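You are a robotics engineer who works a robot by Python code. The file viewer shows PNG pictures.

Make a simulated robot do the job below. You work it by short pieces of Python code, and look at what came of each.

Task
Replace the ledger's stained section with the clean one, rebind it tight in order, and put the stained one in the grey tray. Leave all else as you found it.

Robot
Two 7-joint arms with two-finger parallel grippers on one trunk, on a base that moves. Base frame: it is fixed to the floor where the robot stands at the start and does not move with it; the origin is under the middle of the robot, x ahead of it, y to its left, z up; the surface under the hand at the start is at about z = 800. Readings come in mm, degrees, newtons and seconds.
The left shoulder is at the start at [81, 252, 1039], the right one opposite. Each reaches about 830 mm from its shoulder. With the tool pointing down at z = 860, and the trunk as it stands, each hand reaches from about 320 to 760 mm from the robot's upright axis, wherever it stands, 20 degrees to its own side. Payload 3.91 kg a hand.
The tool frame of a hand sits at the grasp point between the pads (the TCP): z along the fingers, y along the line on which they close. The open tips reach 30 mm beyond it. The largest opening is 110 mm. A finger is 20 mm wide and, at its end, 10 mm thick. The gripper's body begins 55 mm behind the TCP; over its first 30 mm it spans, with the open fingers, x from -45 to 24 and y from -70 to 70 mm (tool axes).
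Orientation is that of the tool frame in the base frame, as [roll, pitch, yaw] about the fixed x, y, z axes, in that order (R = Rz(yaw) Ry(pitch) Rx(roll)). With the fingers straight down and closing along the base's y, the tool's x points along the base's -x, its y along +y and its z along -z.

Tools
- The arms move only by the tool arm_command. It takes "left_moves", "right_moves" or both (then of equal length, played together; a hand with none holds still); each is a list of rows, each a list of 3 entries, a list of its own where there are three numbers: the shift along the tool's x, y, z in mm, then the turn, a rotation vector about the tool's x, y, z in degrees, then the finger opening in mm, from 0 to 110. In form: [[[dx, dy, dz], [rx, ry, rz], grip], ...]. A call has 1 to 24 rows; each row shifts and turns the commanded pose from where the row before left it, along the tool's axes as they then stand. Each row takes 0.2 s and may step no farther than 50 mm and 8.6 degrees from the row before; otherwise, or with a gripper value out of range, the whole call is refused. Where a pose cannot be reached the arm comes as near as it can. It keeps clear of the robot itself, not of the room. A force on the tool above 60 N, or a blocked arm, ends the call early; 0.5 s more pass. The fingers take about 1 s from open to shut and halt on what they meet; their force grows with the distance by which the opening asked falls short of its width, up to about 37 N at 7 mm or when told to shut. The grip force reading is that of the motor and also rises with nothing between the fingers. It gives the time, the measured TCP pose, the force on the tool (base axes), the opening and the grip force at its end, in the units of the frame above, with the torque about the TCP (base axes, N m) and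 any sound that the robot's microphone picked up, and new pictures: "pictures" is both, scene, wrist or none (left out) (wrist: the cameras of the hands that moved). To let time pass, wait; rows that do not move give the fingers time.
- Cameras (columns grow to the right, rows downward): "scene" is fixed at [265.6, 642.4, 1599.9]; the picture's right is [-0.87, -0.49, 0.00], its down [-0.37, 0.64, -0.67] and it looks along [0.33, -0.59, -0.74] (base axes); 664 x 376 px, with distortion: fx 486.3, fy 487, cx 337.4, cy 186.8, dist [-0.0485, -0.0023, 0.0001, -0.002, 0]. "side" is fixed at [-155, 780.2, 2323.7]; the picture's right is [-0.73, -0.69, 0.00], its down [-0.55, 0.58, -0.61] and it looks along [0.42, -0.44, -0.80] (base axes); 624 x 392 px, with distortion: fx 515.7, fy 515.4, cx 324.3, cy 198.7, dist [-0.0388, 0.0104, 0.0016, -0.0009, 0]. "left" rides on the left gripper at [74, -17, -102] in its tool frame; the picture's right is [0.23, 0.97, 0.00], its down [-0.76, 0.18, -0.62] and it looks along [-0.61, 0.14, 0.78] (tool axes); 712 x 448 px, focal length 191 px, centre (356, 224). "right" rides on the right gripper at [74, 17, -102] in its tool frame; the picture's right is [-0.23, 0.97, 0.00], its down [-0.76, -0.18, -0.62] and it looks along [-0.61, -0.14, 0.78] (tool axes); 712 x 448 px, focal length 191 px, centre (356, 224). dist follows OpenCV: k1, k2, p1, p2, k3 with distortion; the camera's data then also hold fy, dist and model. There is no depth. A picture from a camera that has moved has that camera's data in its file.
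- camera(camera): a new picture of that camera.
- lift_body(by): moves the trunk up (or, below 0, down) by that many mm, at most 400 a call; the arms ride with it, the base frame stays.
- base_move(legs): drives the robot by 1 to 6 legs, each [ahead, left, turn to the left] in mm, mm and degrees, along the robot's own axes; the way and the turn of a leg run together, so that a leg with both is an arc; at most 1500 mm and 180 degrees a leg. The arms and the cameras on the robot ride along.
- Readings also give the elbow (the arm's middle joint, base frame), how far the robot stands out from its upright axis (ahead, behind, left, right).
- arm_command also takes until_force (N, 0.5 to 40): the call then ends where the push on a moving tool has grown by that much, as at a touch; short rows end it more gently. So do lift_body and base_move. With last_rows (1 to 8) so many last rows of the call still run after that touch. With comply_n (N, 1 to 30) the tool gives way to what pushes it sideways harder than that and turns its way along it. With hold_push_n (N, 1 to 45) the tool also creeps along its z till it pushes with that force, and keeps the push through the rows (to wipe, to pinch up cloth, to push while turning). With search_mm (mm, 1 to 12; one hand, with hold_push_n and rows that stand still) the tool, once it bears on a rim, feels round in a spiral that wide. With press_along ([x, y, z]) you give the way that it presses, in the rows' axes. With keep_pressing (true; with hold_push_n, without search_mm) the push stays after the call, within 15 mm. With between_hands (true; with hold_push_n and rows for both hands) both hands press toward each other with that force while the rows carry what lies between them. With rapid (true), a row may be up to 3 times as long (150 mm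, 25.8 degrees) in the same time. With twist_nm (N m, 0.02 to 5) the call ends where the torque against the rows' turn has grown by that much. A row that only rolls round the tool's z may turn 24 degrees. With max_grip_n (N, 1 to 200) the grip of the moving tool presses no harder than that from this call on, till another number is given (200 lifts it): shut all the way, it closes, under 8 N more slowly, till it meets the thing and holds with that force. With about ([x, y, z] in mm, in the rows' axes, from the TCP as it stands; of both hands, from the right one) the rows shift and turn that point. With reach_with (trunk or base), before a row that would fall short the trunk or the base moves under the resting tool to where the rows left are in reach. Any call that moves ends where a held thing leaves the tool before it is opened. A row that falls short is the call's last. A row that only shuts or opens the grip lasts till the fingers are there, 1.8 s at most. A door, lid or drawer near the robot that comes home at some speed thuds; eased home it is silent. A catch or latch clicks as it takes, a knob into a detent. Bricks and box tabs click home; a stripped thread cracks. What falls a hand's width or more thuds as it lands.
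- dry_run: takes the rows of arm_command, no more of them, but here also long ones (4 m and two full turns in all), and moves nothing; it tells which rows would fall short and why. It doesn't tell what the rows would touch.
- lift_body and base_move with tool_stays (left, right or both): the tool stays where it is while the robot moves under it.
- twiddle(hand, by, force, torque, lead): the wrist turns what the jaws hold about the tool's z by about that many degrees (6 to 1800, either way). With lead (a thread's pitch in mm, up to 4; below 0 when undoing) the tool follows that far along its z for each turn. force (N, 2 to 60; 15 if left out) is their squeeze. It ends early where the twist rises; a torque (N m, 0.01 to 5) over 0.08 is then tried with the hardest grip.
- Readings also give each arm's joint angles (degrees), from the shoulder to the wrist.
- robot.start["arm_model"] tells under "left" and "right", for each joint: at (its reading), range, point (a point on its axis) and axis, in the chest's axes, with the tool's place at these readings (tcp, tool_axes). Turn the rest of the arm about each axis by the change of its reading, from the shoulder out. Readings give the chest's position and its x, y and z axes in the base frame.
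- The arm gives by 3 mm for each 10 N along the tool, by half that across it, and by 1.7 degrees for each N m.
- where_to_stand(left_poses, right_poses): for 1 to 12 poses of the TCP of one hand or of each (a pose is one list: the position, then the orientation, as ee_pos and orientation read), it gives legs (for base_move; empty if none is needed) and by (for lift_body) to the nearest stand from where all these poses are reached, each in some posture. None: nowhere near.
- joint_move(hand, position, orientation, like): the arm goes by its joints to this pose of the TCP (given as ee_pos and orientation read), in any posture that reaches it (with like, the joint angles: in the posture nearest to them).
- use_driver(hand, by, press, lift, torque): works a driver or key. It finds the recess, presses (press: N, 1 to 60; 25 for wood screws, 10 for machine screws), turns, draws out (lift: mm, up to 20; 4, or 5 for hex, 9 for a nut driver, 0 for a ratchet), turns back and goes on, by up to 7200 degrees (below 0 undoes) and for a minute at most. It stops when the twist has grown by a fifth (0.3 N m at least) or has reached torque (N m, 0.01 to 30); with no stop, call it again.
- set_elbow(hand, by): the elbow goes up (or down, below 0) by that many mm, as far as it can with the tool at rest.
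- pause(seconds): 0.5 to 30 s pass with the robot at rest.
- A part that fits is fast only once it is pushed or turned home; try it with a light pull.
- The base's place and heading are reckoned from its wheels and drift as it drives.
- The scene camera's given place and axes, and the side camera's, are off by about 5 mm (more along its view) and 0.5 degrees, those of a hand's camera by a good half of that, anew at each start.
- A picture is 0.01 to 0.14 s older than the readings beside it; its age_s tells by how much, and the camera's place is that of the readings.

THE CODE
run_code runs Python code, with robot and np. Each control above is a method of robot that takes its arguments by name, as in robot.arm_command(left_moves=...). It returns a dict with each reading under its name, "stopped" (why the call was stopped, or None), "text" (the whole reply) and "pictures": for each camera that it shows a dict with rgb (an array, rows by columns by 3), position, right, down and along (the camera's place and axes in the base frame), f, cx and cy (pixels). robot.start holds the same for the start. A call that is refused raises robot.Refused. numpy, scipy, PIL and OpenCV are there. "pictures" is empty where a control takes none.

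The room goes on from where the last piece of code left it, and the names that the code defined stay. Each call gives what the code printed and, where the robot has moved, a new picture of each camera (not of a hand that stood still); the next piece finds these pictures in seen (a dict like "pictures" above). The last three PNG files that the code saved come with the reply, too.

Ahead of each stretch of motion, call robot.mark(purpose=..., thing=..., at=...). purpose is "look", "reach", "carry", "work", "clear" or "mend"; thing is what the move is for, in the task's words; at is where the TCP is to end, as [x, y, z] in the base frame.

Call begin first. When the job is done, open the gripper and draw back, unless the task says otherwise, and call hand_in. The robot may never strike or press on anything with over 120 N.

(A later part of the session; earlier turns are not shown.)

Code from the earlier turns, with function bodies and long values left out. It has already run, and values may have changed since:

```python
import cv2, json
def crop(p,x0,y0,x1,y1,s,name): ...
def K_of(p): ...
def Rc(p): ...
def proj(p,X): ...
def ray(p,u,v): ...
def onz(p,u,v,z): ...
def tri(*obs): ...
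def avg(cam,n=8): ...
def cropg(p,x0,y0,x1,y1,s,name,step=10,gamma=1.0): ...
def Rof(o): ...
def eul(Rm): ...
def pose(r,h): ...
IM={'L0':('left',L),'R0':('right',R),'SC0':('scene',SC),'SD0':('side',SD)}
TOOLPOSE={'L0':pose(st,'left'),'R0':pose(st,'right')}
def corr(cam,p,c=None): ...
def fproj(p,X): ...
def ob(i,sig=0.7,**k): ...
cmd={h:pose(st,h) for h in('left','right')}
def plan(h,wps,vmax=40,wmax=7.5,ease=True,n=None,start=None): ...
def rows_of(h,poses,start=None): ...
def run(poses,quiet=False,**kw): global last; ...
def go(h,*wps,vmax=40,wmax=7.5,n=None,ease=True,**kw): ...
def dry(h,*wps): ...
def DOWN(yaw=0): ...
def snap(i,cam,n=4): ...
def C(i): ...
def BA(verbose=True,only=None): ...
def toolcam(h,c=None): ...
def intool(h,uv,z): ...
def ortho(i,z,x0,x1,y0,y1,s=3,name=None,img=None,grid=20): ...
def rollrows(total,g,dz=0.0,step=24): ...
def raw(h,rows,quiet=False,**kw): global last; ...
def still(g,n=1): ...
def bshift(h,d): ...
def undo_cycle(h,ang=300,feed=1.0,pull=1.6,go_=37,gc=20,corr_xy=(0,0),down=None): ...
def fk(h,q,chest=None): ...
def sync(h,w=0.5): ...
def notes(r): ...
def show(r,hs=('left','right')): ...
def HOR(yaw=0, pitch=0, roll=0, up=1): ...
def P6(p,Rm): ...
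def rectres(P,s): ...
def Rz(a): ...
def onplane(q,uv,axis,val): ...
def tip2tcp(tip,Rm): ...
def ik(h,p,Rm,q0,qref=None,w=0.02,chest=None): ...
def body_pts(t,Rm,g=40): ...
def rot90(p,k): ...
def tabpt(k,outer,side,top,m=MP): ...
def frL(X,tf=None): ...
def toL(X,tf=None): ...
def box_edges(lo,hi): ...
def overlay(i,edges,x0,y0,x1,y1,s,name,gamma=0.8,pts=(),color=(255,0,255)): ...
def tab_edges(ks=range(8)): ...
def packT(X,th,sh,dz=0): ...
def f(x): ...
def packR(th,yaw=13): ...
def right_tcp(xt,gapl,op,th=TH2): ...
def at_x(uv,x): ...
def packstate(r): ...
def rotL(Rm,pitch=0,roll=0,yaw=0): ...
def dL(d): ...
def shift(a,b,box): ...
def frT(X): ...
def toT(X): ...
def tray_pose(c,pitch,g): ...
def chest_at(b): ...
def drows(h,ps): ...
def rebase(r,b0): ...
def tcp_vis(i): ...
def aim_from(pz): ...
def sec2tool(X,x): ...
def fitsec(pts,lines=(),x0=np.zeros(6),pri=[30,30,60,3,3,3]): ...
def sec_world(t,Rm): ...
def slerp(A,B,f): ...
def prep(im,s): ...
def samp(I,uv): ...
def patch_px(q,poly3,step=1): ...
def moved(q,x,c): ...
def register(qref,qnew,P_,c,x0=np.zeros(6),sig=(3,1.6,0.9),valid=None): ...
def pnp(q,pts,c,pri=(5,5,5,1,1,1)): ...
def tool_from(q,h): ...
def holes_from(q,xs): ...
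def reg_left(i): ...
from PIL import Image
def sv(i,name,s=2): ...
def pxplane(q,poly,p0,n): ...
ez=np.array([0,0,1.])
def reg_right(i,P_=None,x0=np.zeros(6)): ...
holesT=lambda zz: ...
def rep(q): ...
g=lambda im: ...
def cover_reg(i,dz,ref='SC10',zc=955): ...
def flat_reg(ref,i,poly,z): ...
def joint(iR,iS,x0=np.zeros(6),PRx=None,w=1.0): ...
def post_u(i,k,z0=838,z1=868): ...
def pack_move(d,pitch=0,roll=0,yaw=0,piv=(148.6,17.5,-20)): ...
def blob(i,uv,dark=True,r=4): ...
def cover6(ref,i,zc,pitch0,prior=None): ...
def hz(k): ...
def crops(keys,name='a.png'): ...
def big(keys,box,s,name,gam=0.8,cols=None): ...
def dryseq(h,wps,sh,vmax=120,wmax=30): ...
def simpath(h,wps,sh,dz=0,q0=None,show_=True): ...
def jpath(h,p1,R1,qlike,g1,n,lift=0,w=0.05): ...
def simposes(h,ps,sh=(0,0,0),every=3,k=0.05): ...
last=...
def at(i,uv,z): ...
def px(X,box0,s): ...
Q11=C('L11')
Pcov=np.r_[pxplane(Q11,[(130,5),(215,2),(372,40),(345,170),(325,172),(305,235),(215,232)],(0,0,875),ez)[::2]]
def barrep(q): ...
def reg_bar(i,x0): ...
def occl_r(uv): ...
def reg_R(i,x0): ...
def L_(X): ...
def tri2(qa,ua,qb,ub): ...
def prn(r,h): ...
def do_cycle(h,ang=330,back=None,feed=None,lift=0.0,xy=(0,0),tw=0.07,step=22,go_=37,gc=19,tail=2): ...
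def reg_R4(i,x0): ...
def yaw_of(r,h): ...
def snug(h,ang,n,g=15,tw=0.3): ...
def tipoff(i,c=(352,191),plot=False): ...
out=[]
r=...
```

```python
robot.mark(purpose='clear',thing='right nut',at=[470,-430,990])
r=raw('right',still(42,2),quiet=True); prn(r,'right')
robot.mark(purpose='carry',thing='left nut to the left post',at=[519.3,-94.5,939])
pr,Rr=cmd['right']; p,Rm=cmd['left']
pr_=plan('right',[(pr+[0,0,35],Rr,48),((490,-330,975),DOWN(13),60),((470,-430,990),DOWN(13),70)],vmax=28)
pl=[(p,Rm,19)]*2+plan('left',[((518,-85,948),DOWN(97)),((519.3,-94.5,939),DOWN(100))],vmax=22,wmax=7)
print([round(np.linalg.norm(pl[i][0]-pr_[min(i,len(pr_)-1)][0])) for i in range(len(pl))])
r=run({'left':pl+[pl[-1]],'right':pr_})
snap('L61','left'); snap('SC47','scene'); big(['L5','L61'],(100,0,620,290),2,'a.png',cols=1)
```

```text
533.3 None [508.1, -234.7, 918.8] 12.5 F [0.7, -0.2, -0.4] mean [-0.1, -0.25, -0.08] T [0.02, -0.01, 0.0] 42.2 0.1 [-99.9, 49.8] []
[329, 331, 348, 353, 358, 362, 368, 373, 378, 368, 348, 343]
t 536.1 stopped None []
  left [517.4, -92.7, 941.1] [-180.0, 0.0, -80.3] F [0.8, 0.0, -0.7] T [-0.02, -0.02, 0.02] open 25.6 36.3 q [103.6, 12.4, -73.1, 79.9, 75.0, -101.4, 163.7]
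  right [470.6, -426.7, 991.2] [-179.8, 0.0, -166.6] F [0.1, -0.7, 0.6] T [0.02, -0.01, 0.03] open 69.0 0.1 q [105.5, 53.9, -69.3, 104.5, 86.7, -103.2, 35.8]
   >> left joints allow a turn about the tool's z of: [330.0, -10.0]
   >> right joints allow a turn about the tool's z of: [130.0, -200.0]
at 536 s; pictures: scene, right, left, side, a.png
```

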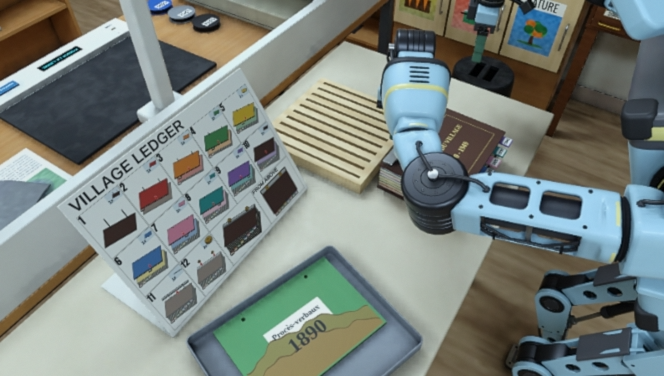

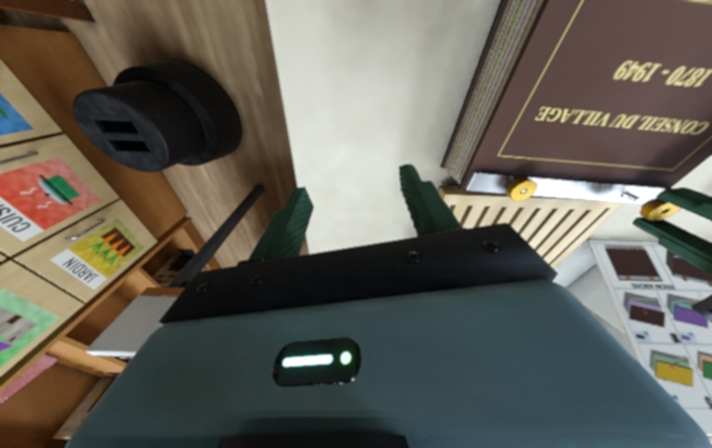

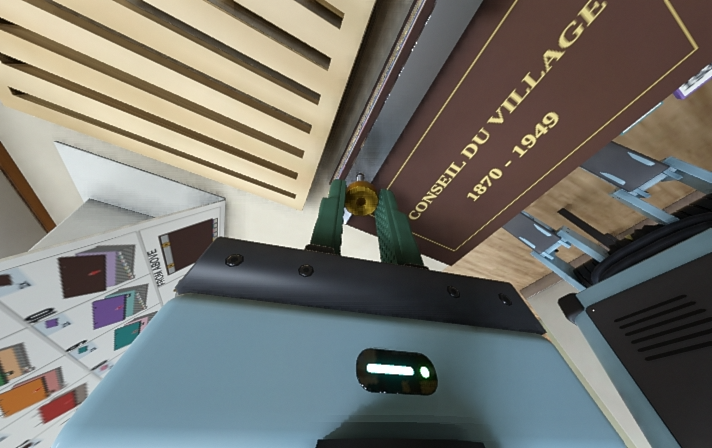

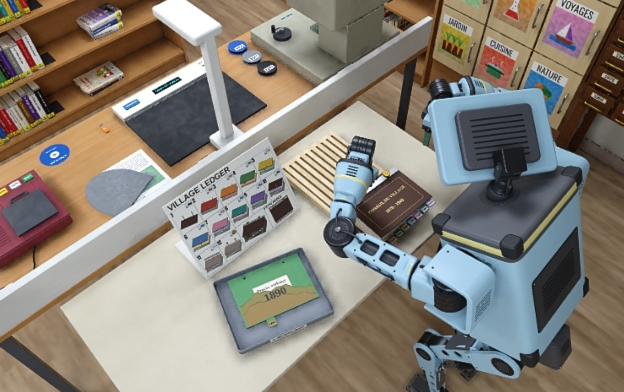

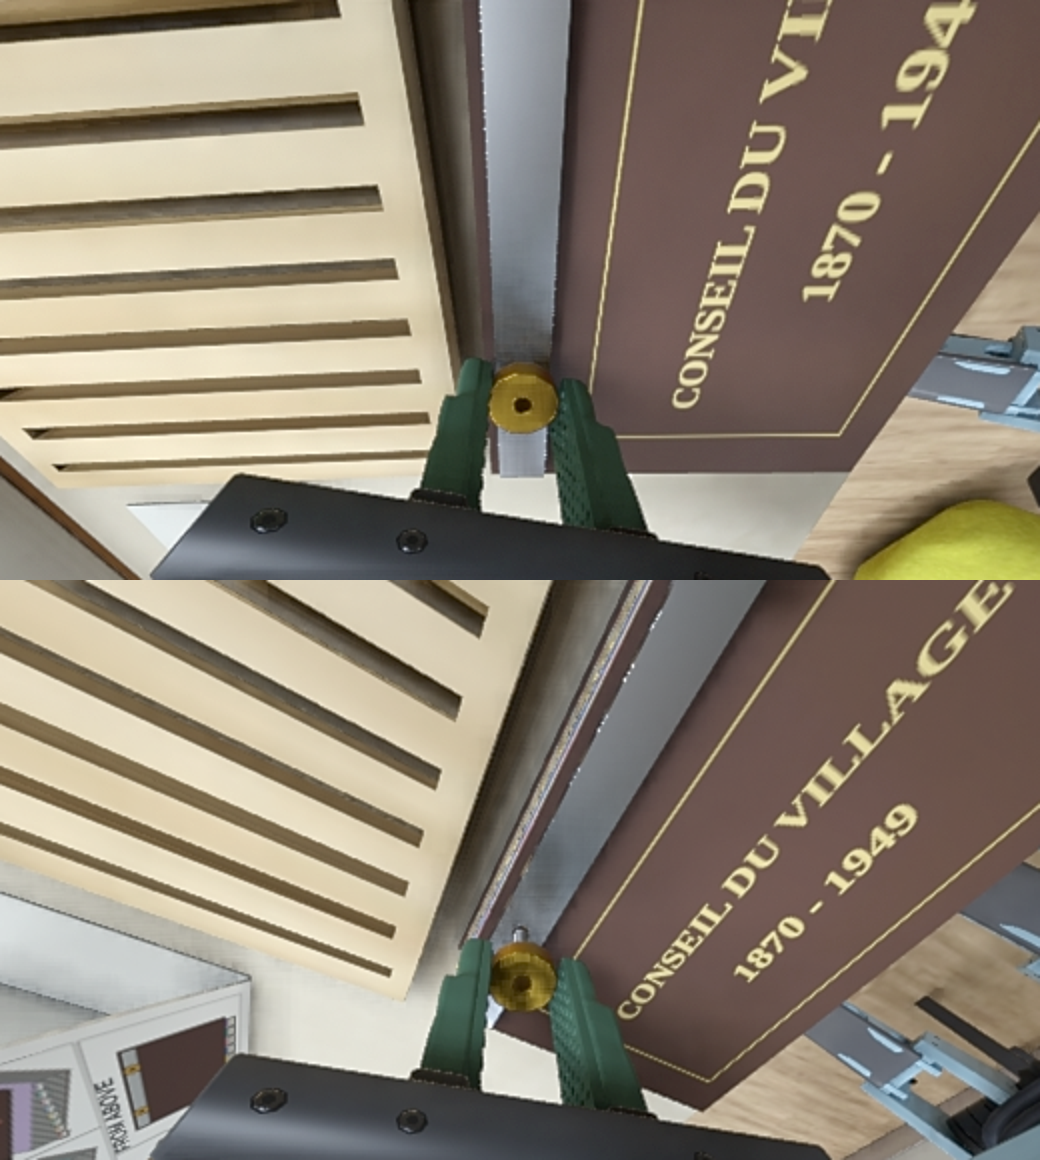

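```python
Q5=C('L5')
Pc5=pxplane(Q5,[(395,3),(640,3),(600,100),(528,232),(420,232),(402,185),(385,180)],(0,0,875),ez)[::2]
def occl_l(uv): return ~((uv[:,0]<400+(uv[:,1]-190)*0.45)&(uv[:,1]>180))
def reg_L5(i,x0):
    q=C(i); c=TOOLPOSE[i][0]; x,e,a=register(Q5,q,Pc5,c,x0=x0,sig=(4,2,1),valid=occl_l); qq=moved(q,x,c); print(i,x,round(e,3),round(a,3)); return qq
NUTL=intool('left',px((338,335),(320,160),8),21.2)
big(['L61','L5'],(335,165,390,225),12,'a.png',gam=0.7)
t5,R5_=tool_from(Q5,'left'); print('L5 nut',L_(t5+R5_@intool('left',px((730-480,257),(320,160),6),21)),'tool',L_(t5))
q=reg_L5('L4',[0,0,0,0,0,0]); t,Rt=tool_from(q,'left'); print('L4 tool',L_(t))
q=reg_L5('L61',[0,-2,0,0,0,0]); t,Rt=tool_from(q,'left'); NUTL=intool('left',blob('L58',(361,201.5),r=4),21.2); print(NUTL,'L61 nut',L_(t+Rt@NUTL),'tool',L_(t))
qq=C('L55'); x,e,a=register(Q11,qq,Pcov,TOOLPOSE['L55'][0],x0=[-1,-3,0,0,0,0],sig=(2,1),valid=lambda uv:(uv[:,1]<232)&(uv[:,0]<335+(170-uv[:,1])*0.2)); qq=moved(qq,x,TOOLPOSE['L55'][0])
print('tip shift in cover frame',toL(onz(qq,*px((690-480,566),(320,30),4),894.5))-toL(onz(Q11,*px((692-480,562),(320,30),4),894.5)))
```

```text
L5 nut [89.5, 70.41, 903.24] tool [89.74, 69.96, 924.24]
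L4 [ 0.3 -0.6  0.2  0.   0.  -0.1] 0.024 0.122
L4 tool [89.38, 69.81, 918.03]
L61 [-1.1 -4.8  2.6  0.2 -0.2 -0.5] 0.054 0.124
[-0.2 -0.1 21.2] L61 nut [89.49, 70.22, 923.46] tool [89.28, 69.88, 944.66]
tip shift in cover frame [ 0.7 -1.   0. ]
at 536 s; pictures: a.png
```

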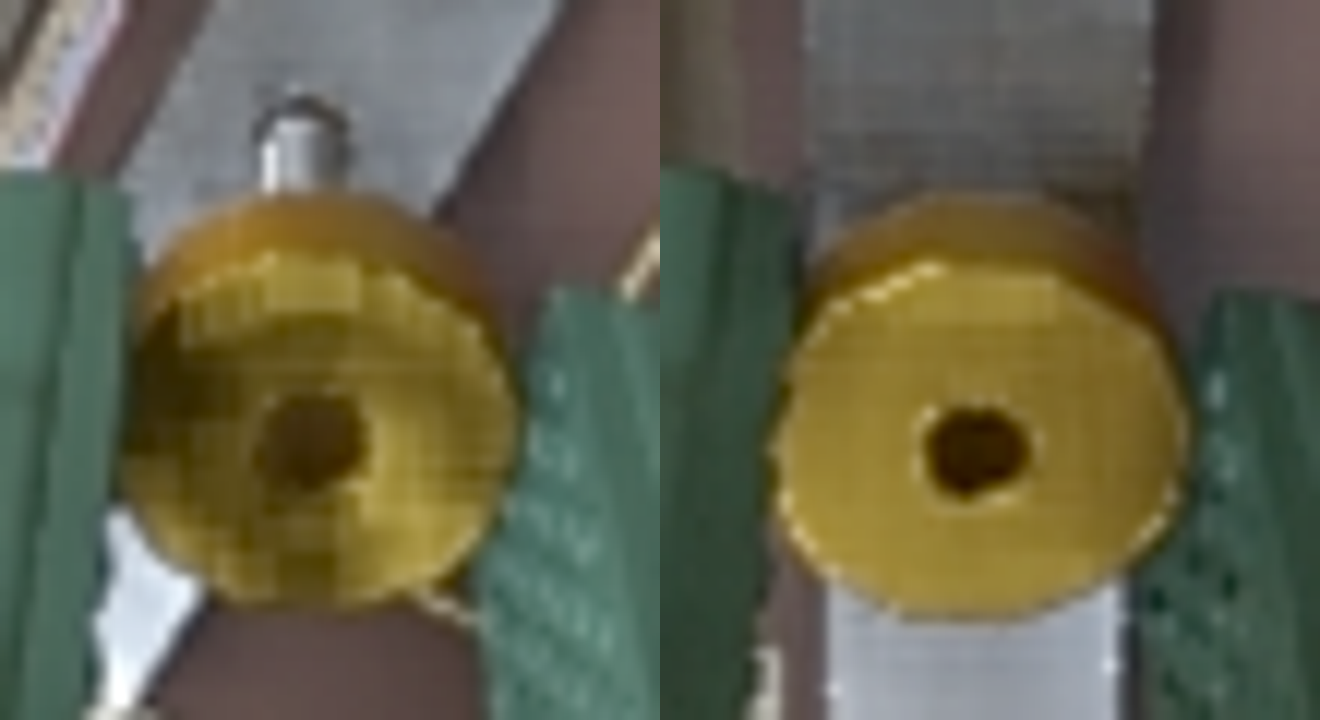

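```python
print('post foot',L_(onz(q,*px((303,142),(335,165),12),882)))
robot.mark(purpose='carry',thing='left nut onto the left post',at=[518,-93.5,920])
p,Rm=cmd['left']; A=p+dL([0.65,-0.7,-10])
ps=plan('left',[(A,Rm)],vmax=4,ease=False)+plan('left',[(A+[0,0,-14],Rm)],vmax=2,ease=False,start=(A,Rm))
r=run({'left':ps+[ps[-1]]},until_force=3)
snap('L62','left'); q=reg_L5('L62',[0,-3,0,0,0,0]); t,Rt=tool_from(q,'left'); print('nut',L_(t+Rt@NUTL),'tool',L_(t))
big(['L62','L5'],(335,165,390,225),12,'a.png',gam=0.7)
```

```text
post foot [90.51, 68.98, 882.93]
t 537.6 stopped stopped in row 5 (left hand): the force on the tool changed by as much as was asked; the commanded pose now lies on the row's line, as far along as the tool got []
  left [519.9, -94.1, 931.3] [-179.8, 0.0, -80.5] F [-0.6, -0.8, -0.5] T [0.0, 0.01, -0.03] open 25.6 36.1 q [102.6, 12.3, -73.5, 79.4, 74.0, -100.4, 163.2]
   >> left joints allow a turn about the tool's z of: [330.0, -10.0]
   >> stopped in row 5 (left hand): the force on the tool changed by as much as was asked; the commanded pose now lies on the row's line, as far along as the tool got
L62 [-1.3 -4.4  0.1  0.2 -0.  -0.3] 0.049 0.124
nut [90.72, 69.47, 911.61] tool [90.59, 69.16, 932.81]
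at 538 s; pictures: scene, left, side, a.png
```

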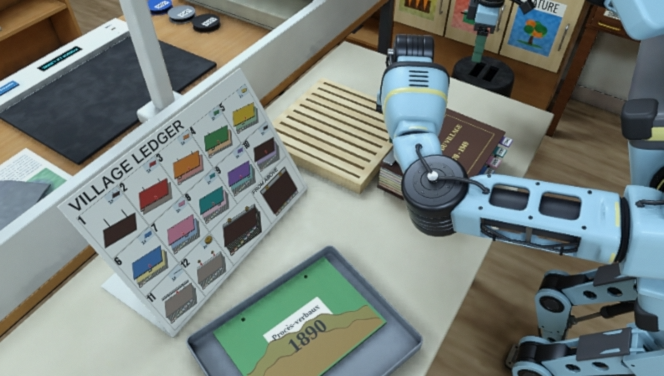

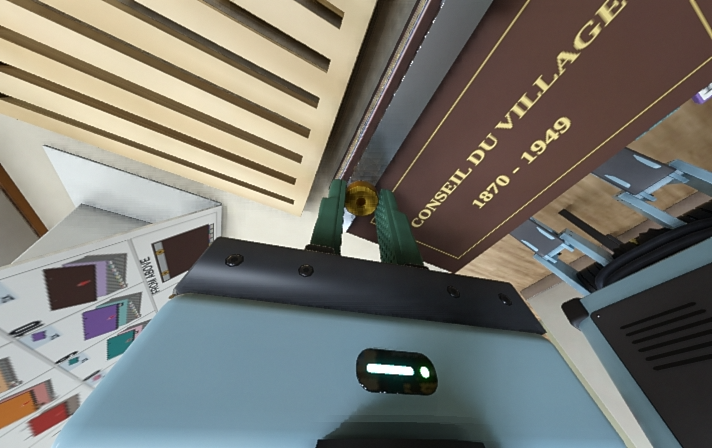

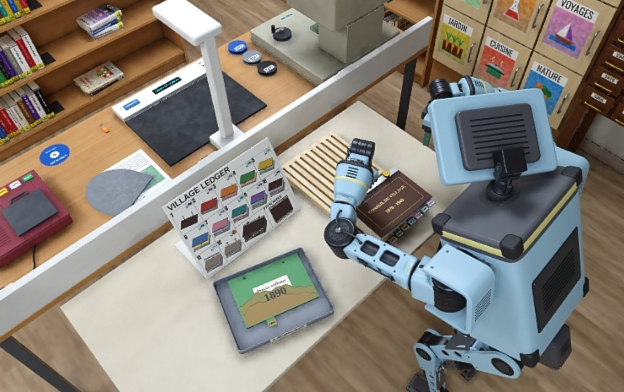

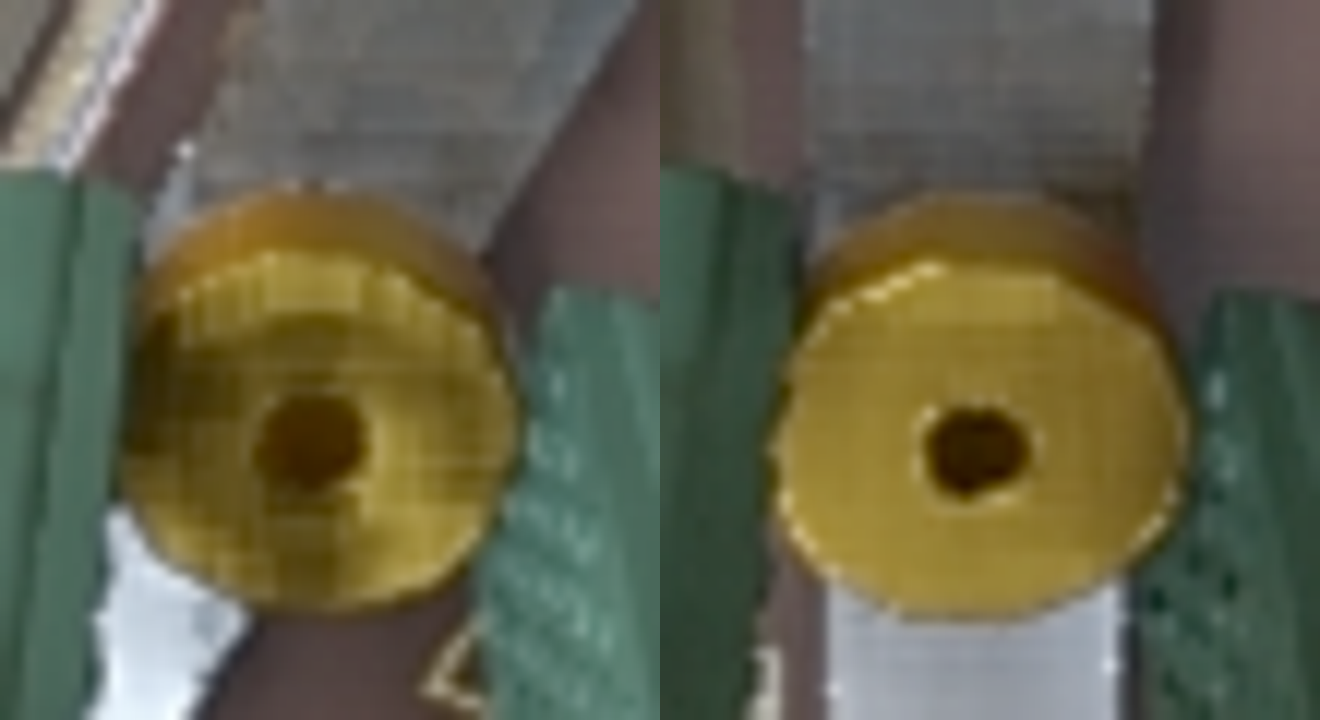

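```python
p,Rm=cmd['left']; A=p+dL([-0.45,-0.35,0])
ps=[(A,Rm,19)]+plan('left',[(A+[0,0,-12],Rm)],vmax=1.5,ease=False,start=(A,Rm))
r=run({'left':ps+[ps[-1]]},until_force=4)
snap('L63','left'); q=reg_L5('L63',[0,-3,0,0,0,0]); t,Rt=tool_from(q,'left'); print('nut',L_(t+Rt@NUTL),'tool',L_(t))
big(['L63','L5'],(335,165,390,225),12,'a.png',gam=0.7)
```

```text
t 539.7 stopped stopped in row 8 (left hand): the force on the tool changed by as much as was asked; the commanded pose now lies on the row's line, as far along as the tool got []
  left [518.0, -95.1, 922.2] [-179.8, 0.0, -80.5] F [0.7, 0.8, -0.7] T [-0.07, 0.02, 0.02] open 25.6 36.7 q [101.8, 12.3, -73.8, 79.4, 73.4, -99.8, 163.2]
   >> left joints allow a turn about the tool's z of: [330.0, -10.0]
   >> stopped in row 8 (left hand): the force on the tool changed by as much as was asked; the commanded pose now lies on the row's line, as far along as the tool got
L63 [-2.2 -3.6 -0.   0.   0.  -0.2] 0.047 0.124
nut [90.24, 69.15, 903.07] tool [90.12, 68.91, 924.27]
at 540 s; pictures: scene, left, side, a.png
```

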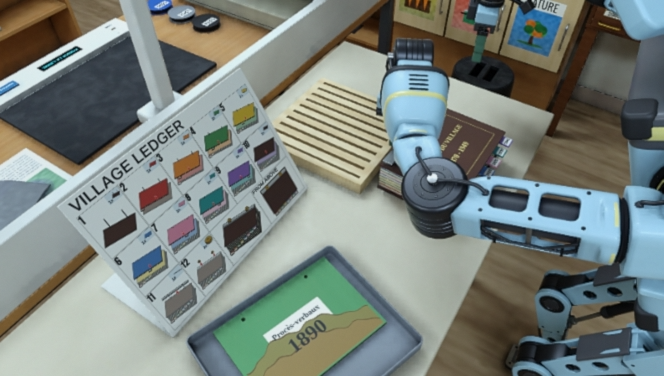

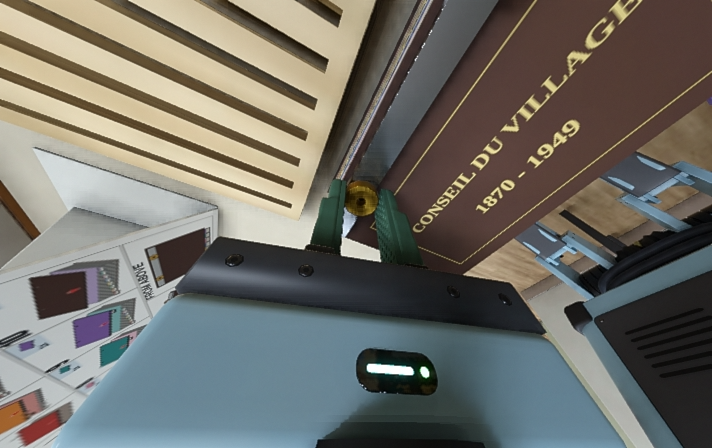

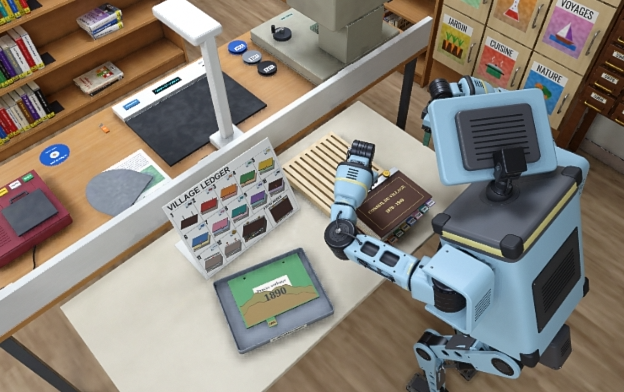

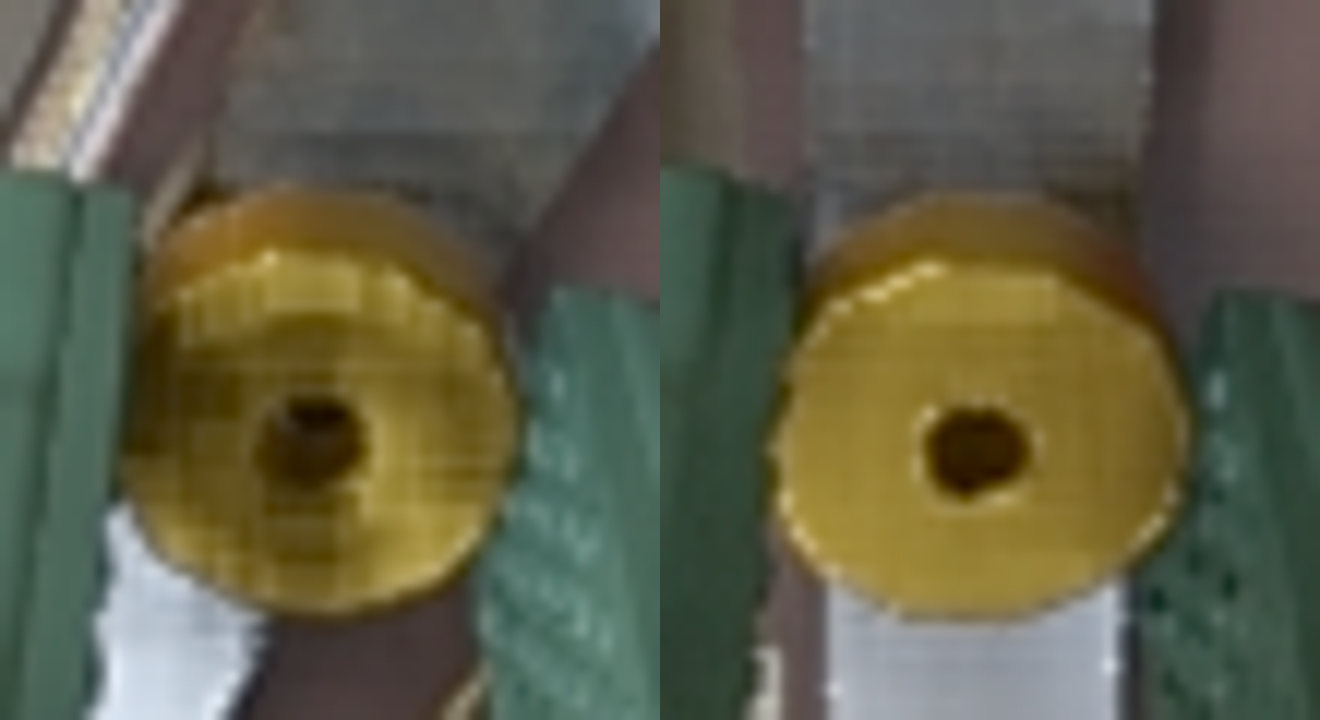

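```python
robot.mark(purpose='work',thing='left nut: screw down',at=[518,-95,917])
r=raw('left',[[[0,0,1.3],[0,0,0],19]]+rollrows(327,19,0.9,step=20)+still(19,2),quiet=True,twist_nm=0.09); prn(r,'left'); tot=327
snap('L64','left')
for k in range(3):
    if r['stopped']: break
    F=np.array(r['left_mean force']); r=do_cycle('left',lift=np.clip(F[2]*0.2,-0.5,1.1),xy=tuple(F[:2]*0.08),feed=0.9,tw=0.09,gc=17); tot+=330
snap('L65','left'); print(tot); big(['L64','L65','L2'],(335,175,390,230),8,'a.png',gam=0.7)
```

```text
544.0 None [518.7, -93.7, 921.7] 132.7 F [1.1, -1.4, 3.8] mean [1.81, -1.3, 4.02] T [-0.02, 0.05, 0.05] 25.6 35.9 [-89.7, -161.9] []
552.6 None [519.2, -93.7, 920.0] 132.4 F [-0.1, 0.1, 2.6] mean [-0.19, -0.16, 2.8] T [-0.02, 0.01, 0.04] 24.2 36.3 [-89.8, -162.5] []
560.8 None [519.1, -93.5, 919.5] 132.5 F [-0.5, 0.2, 2.6] mean [0.29, 0.2, 3.3] T [0.05, 0.04, 0.04] 25.8 31.6 [-89.4, -162.3] []
569.1 None [517.5, -95.0, 916.0] 132.4 F [2.3, -2.2, 0.3] mean [2.25, -1.46, 0.02] T [0.0, 0.0, 0.02] 25.6 33.5 [-89.1, -162.3] []
1317
at 569 s; pictures: scene, left, side, a.png
```

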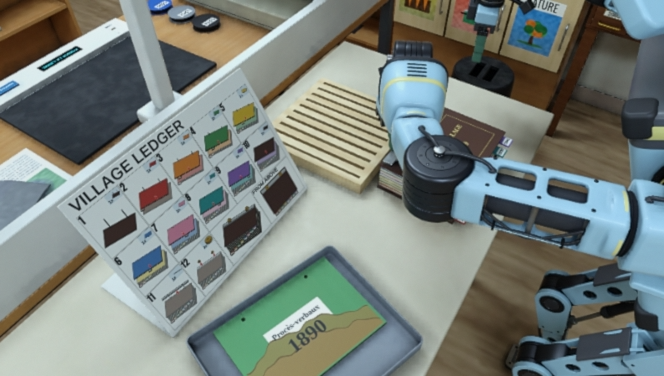

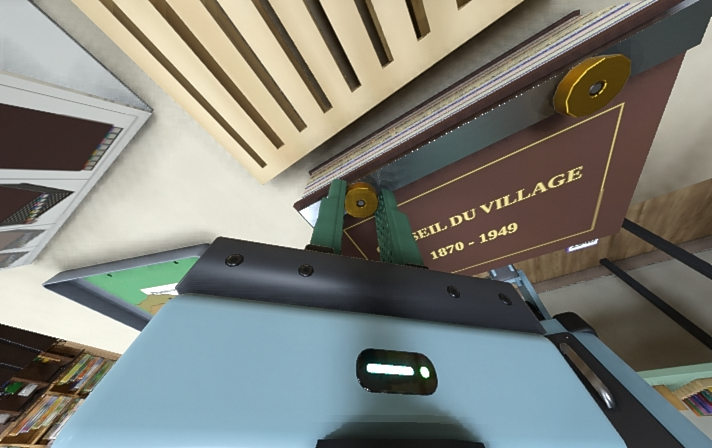

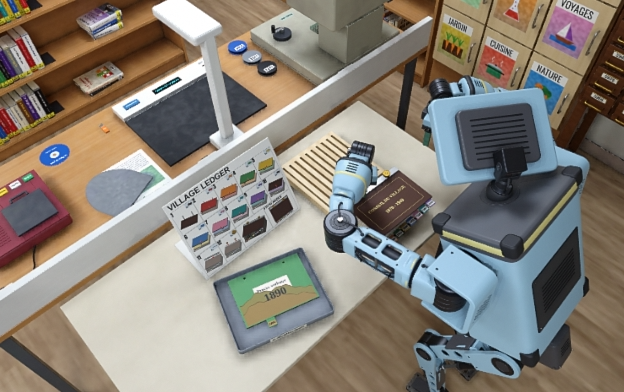

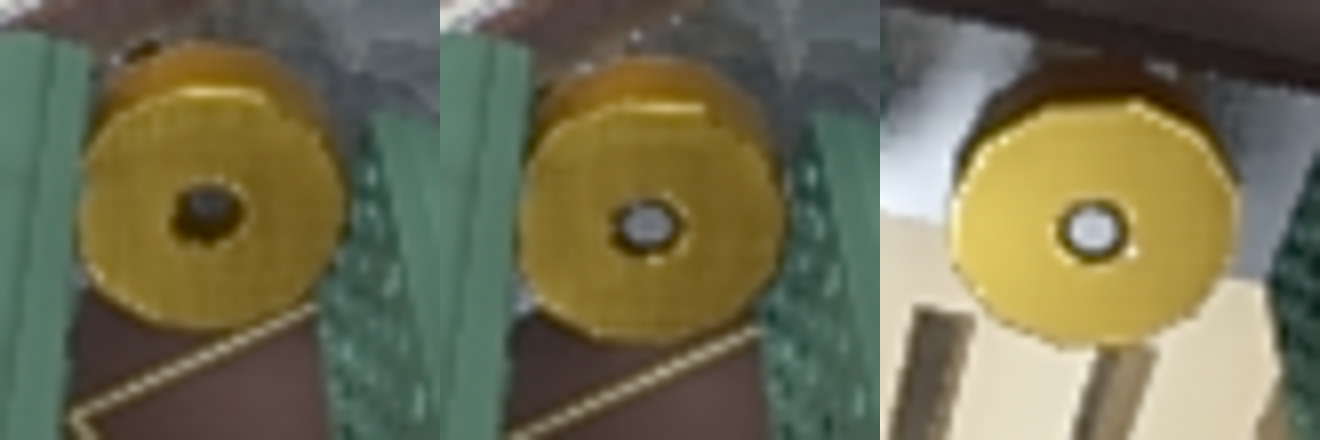

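```python
robot.mark(purpose='work',thing='left nut: tighten',at=[518,-95,918])
r=raw('left',[[bshift('left',[0.2,-0.1,1.8]),[0,0,0],37]]+still(37)+rollrows(-330,37,0),quiet=True); prn(r,'left')
r=raw('left',still(15)+[[[0,0,0.02],[0,0,a],15] for a in [8]+[15]*6+[10]*3+[7]*13],quiet=True,twist_nm=0.21); prn(r,'left'); print([l for l in r['text'].split('\n') if ':' not in l or 'sound' in l])
snap('L66','left'); big(['L65','L66','L2'],(335,175,390,230),8,'a.png',gam=0.7)
```

```text
573.1 None [519.3, -94.6, 917.7] 102.8 F [0.6, -0.3, -1.7] mean None T [0.0, -0.02, -0.01] 36.8 0.0 [-99.4, 166.2] []
580.2 stopped in row 18 (left hand): the torque grew by the amount asked; the commanded pose is now the measured one [519.0, -93.8, 917.1] -66.4 F [-0.2, 0.2, -0.8] mean None T [0.05, 0.02, -0.16] 23.9 34.7 [-93.4, -1.5] []
[]
at 580 s; pictures: scene, left, side, a.png
```

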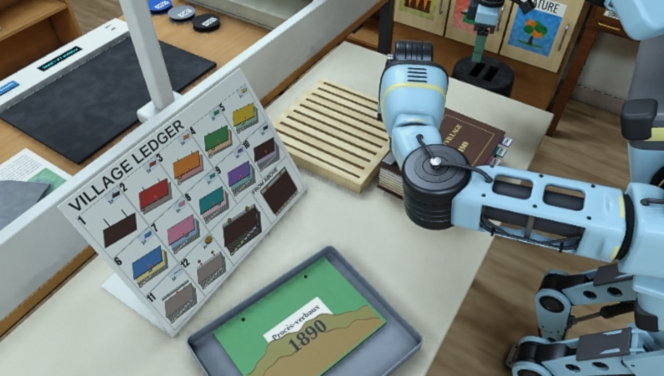

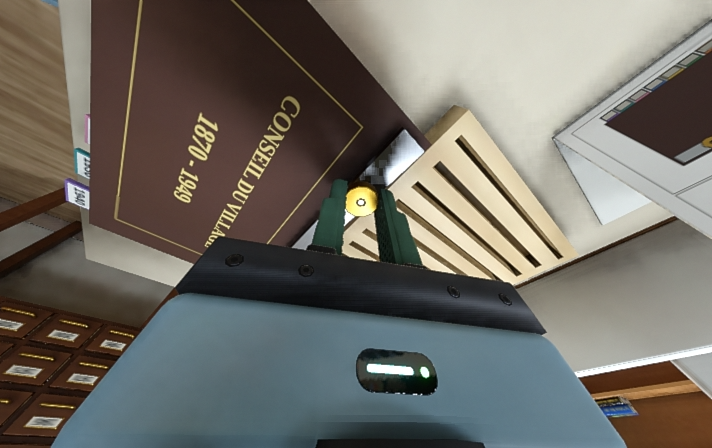

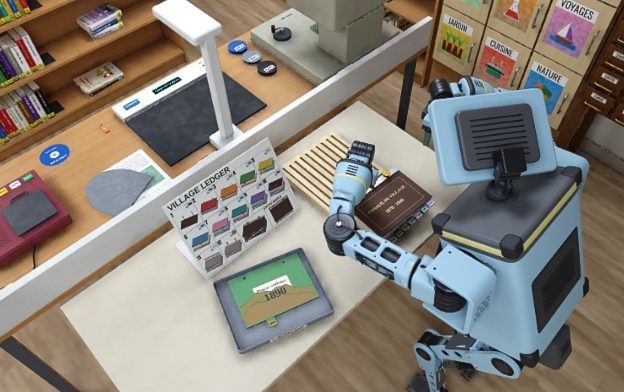

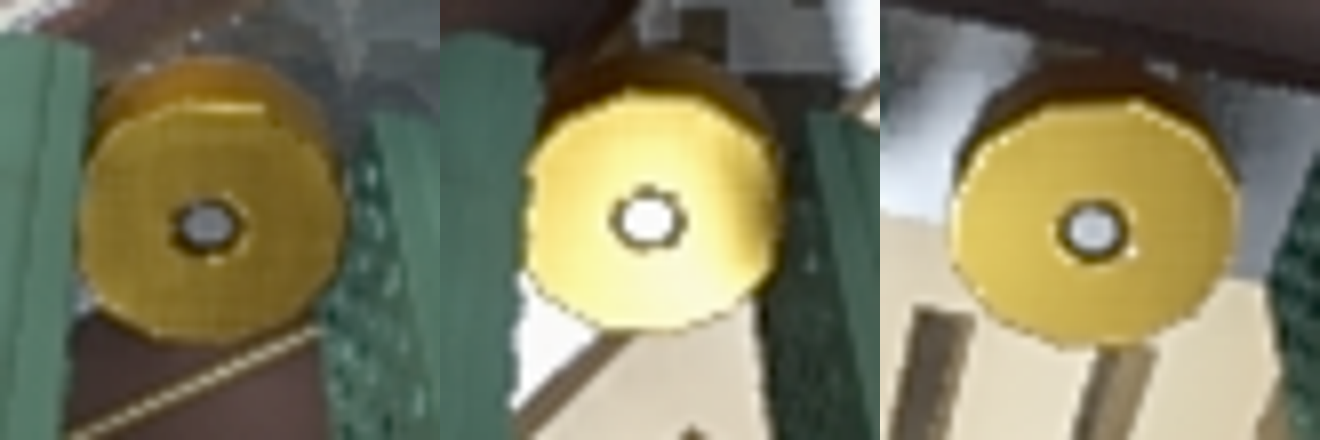

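```python
r=raw('left',[[[0,0,0.01],[0,0,4],15] for _ in range(3)],quiet=True,twist_nm=0.55); prn(r,'left'); print([l for l in r['text'].split('\n') if ':' not in l or 'sound' in l])
if not r['stopped'] and r['left_torque'][2]<0.24:
    r=raw('left',[[[0,0,0.01],[0,0,3],15] for _ in range(2)],quiet=True,twist_nm=0.3); prn(r,'left'); print([l for l in r['text'].split('\n') if ':' not in l or 'sound' in l])
```

```text
581.1 None [519.2, -93.8, 917.1] -77.8 F [-0.8, -0.1, 1.1] mean None T [0.02, -0.02, 0.22] 23.9 35.4 [-93.3, -12.9] []
[]
581.9 None [519.3, -93.7, 917.1] -83.7 F [-0.1, 0.9, 0.3] mean None T [-0.09, -0.09, 0.17] 23.9 35.2 [-93.2, -18.8] []
[]
at 582 s; pictures: scene, left, side
```

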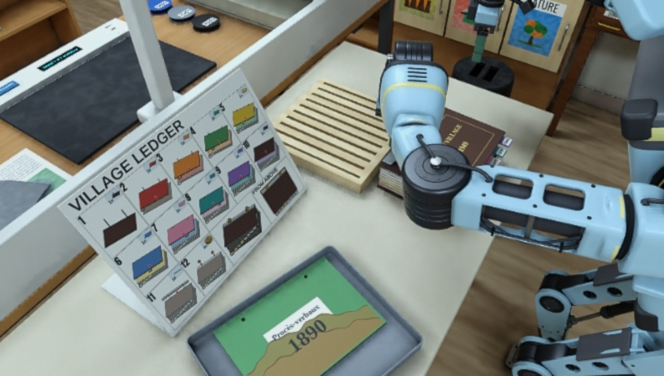

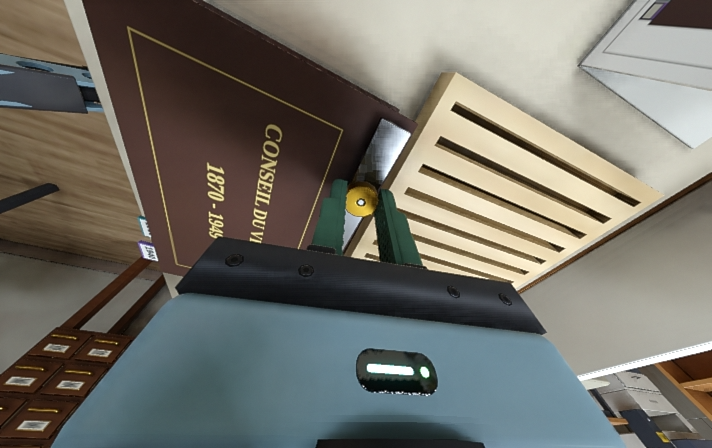

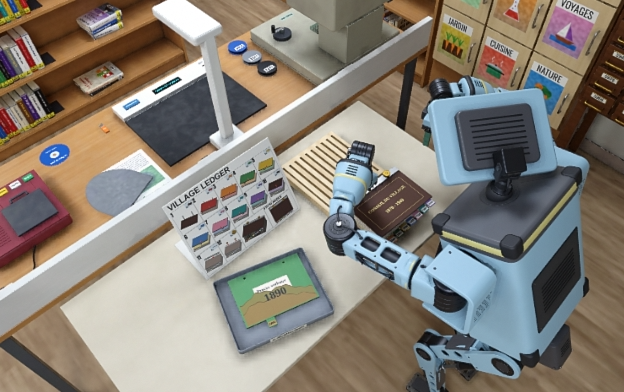

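```python
snap('SC48','scene'); snap('L67','left'); snap('R47','right')
big(['SC47','SC48'],(365,85,525,235),4,'a.png')
print('purple tab',flat_reg('SC47','SC48',[(495,135),(514,138),(505,160),(494,152)],865),'corner',flat_reg('SC47','SC48',[(374,184),(379,184),(390,194),(386,197),(374,191)],805))
q=C('L67'); x,e,a=register(Q11,q,Pcov,TOOLPOSE['L67'][0],x0=[-2,-3,0,0,0,0],sig=(5,3,1.5,1),valid=lambda uv:(uv[:,1]<232)&(uv[:,0]<335+(170-uv[:,1])*0.4)); print(x,e,a)
big(['L66','L67','L2'],(345,186,378,219),14,'b.png',gam=1.0)
```

```text
purple tab ([0.05, -0.04], np.float32(0.013742913)) corner ([0.29, -0.4], np.float32(0.017839413))
[-2.  -2.7  0.4 -0.  -0.1  0.2] 0.026353326 0.10865085
at 582 s; pictures: a.png, b.png
```

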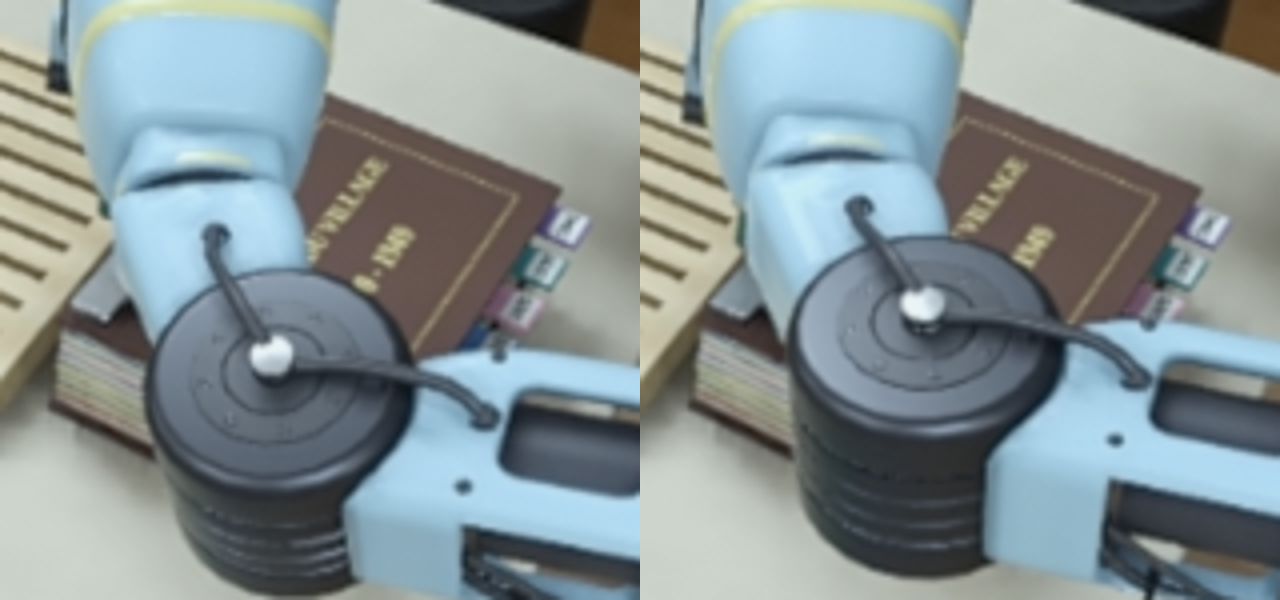

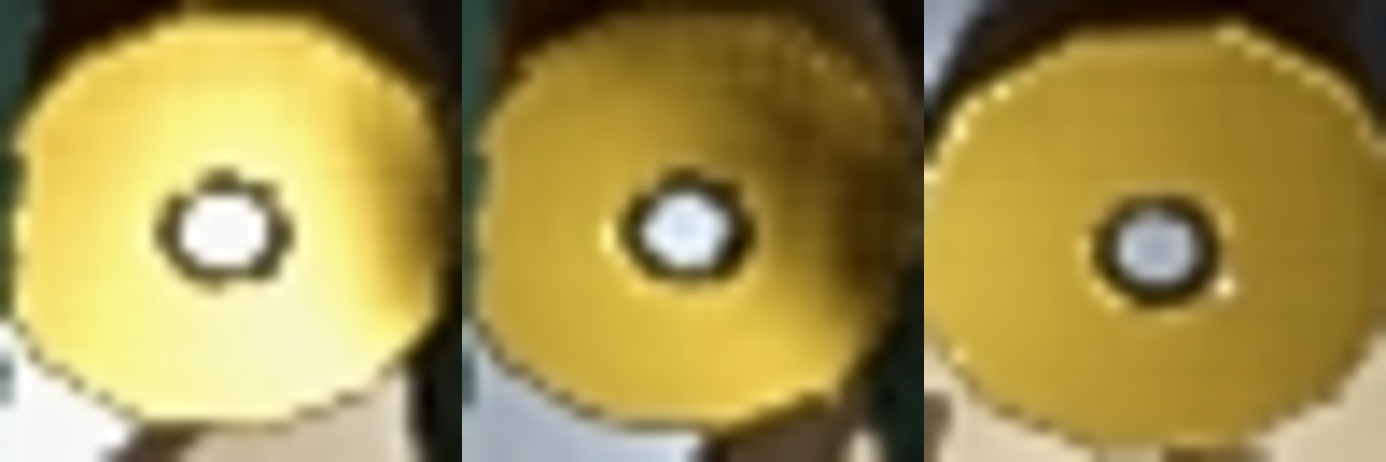

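```python
r=raw('left',[[[0,0,0.01],[0,0,4],15] for _ in range(4)],quiet=True,twist_nm=0.25); prn(r,'left'); print([l for l in r['text'].split('\n') if ':' not in l or 'sound' in l])
snap('SC49','scene'); print('purple tab',flat_reg('SC47','SC49',[(495,135),(514,138),(505,160),(494,152)],865))
```

```text
583.4 None [519.5, -93.7, 917.1] -99.9 F [0.0, -0.5, -0.1] mean None T [0.01, -0.05, 0.14] 23.9 34.9 [-93.1, -35.0] []
[]
purple tab ([0.04, -0.09], np.float32(0.01410183))
at 583 s; pictures: scene, left, side
```

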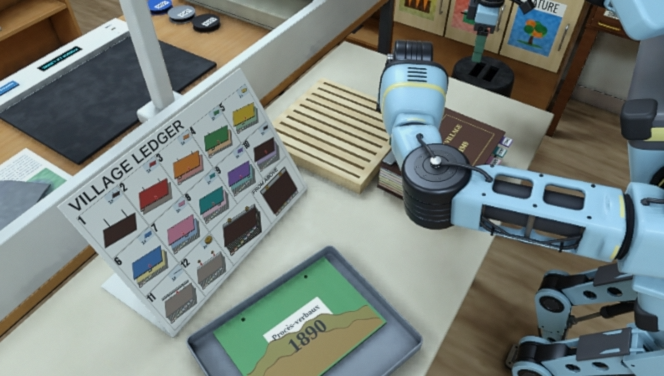

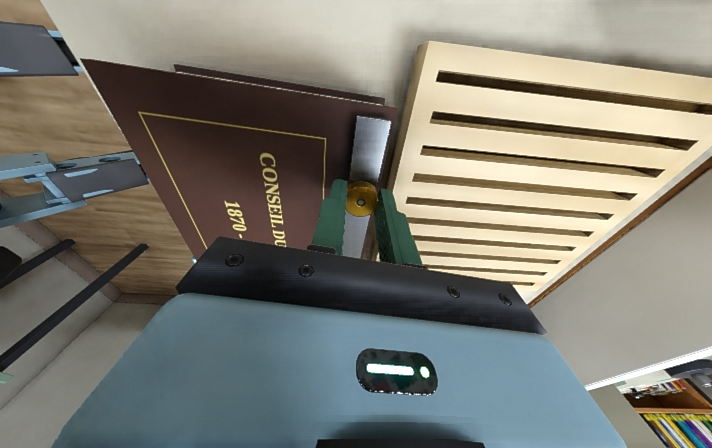

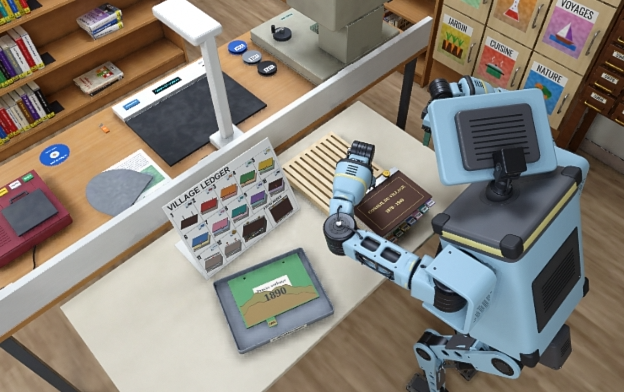

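```python
snap('L68','left',8); print(last['text'])
big(['L65','L66','L67','L68','L2','L3'],(340,178,384,224),10,'a.png',gam=0.8,cols=3)
big(['L68','L10'],(330,90,430,260),7,'b.png',gam=0.8)
```

```text
t: 583.4
left_ee_pos: [519.5, -93.7, 917.1]
left_orientation: [180.0, -0.1, 80.1]
left_wrist_force: [0.0, -0.5, -0.1]
left_torque: [0.01, -0.05, 0.14]
left_opening: 23.9
left_grip_force: 34.9
left_joint angles: [107.9, 13.5, -83.4, 79.2, 81.0, -93.1, -35.0]
left_elbow: [363.4, 172.0, 1096.1]
right_ee_pos: [470.8, -426.8, 991.2]
right_orientation: [-179.8, 0.0, -166.6]
right_wrist_force: [0.2, -0.5, 0.3]
right_torque: [-0.02, -0.02, 0.0]
right_opening: 69.0
right_grip_force: 0.0
right_joint angles: [105.6, 53.9, -69.3, 104.5, 86.7, -103.3, 35.9]
right_elbow: [251.2, -633.7, 1109.7]
left joints allow a turn about the tool's z of: [130.0, -210.0]
trunk travel left (down, up): [-405.0, 109.0]
robot x, y, heading: [-24.3, -129.2, 0.1]
stands out: [606.0, 289.0, 369.0, 580.0]
chest position: [16.8, -129.0, 1150.8]
chest axes: [[0.8965, 0.0008, -0.4431], [-0.0009, 1.0, 0.0001], [0.4431, 0.0003, 0.8965]]
at 583 s; pictures: a.png, b.png
```

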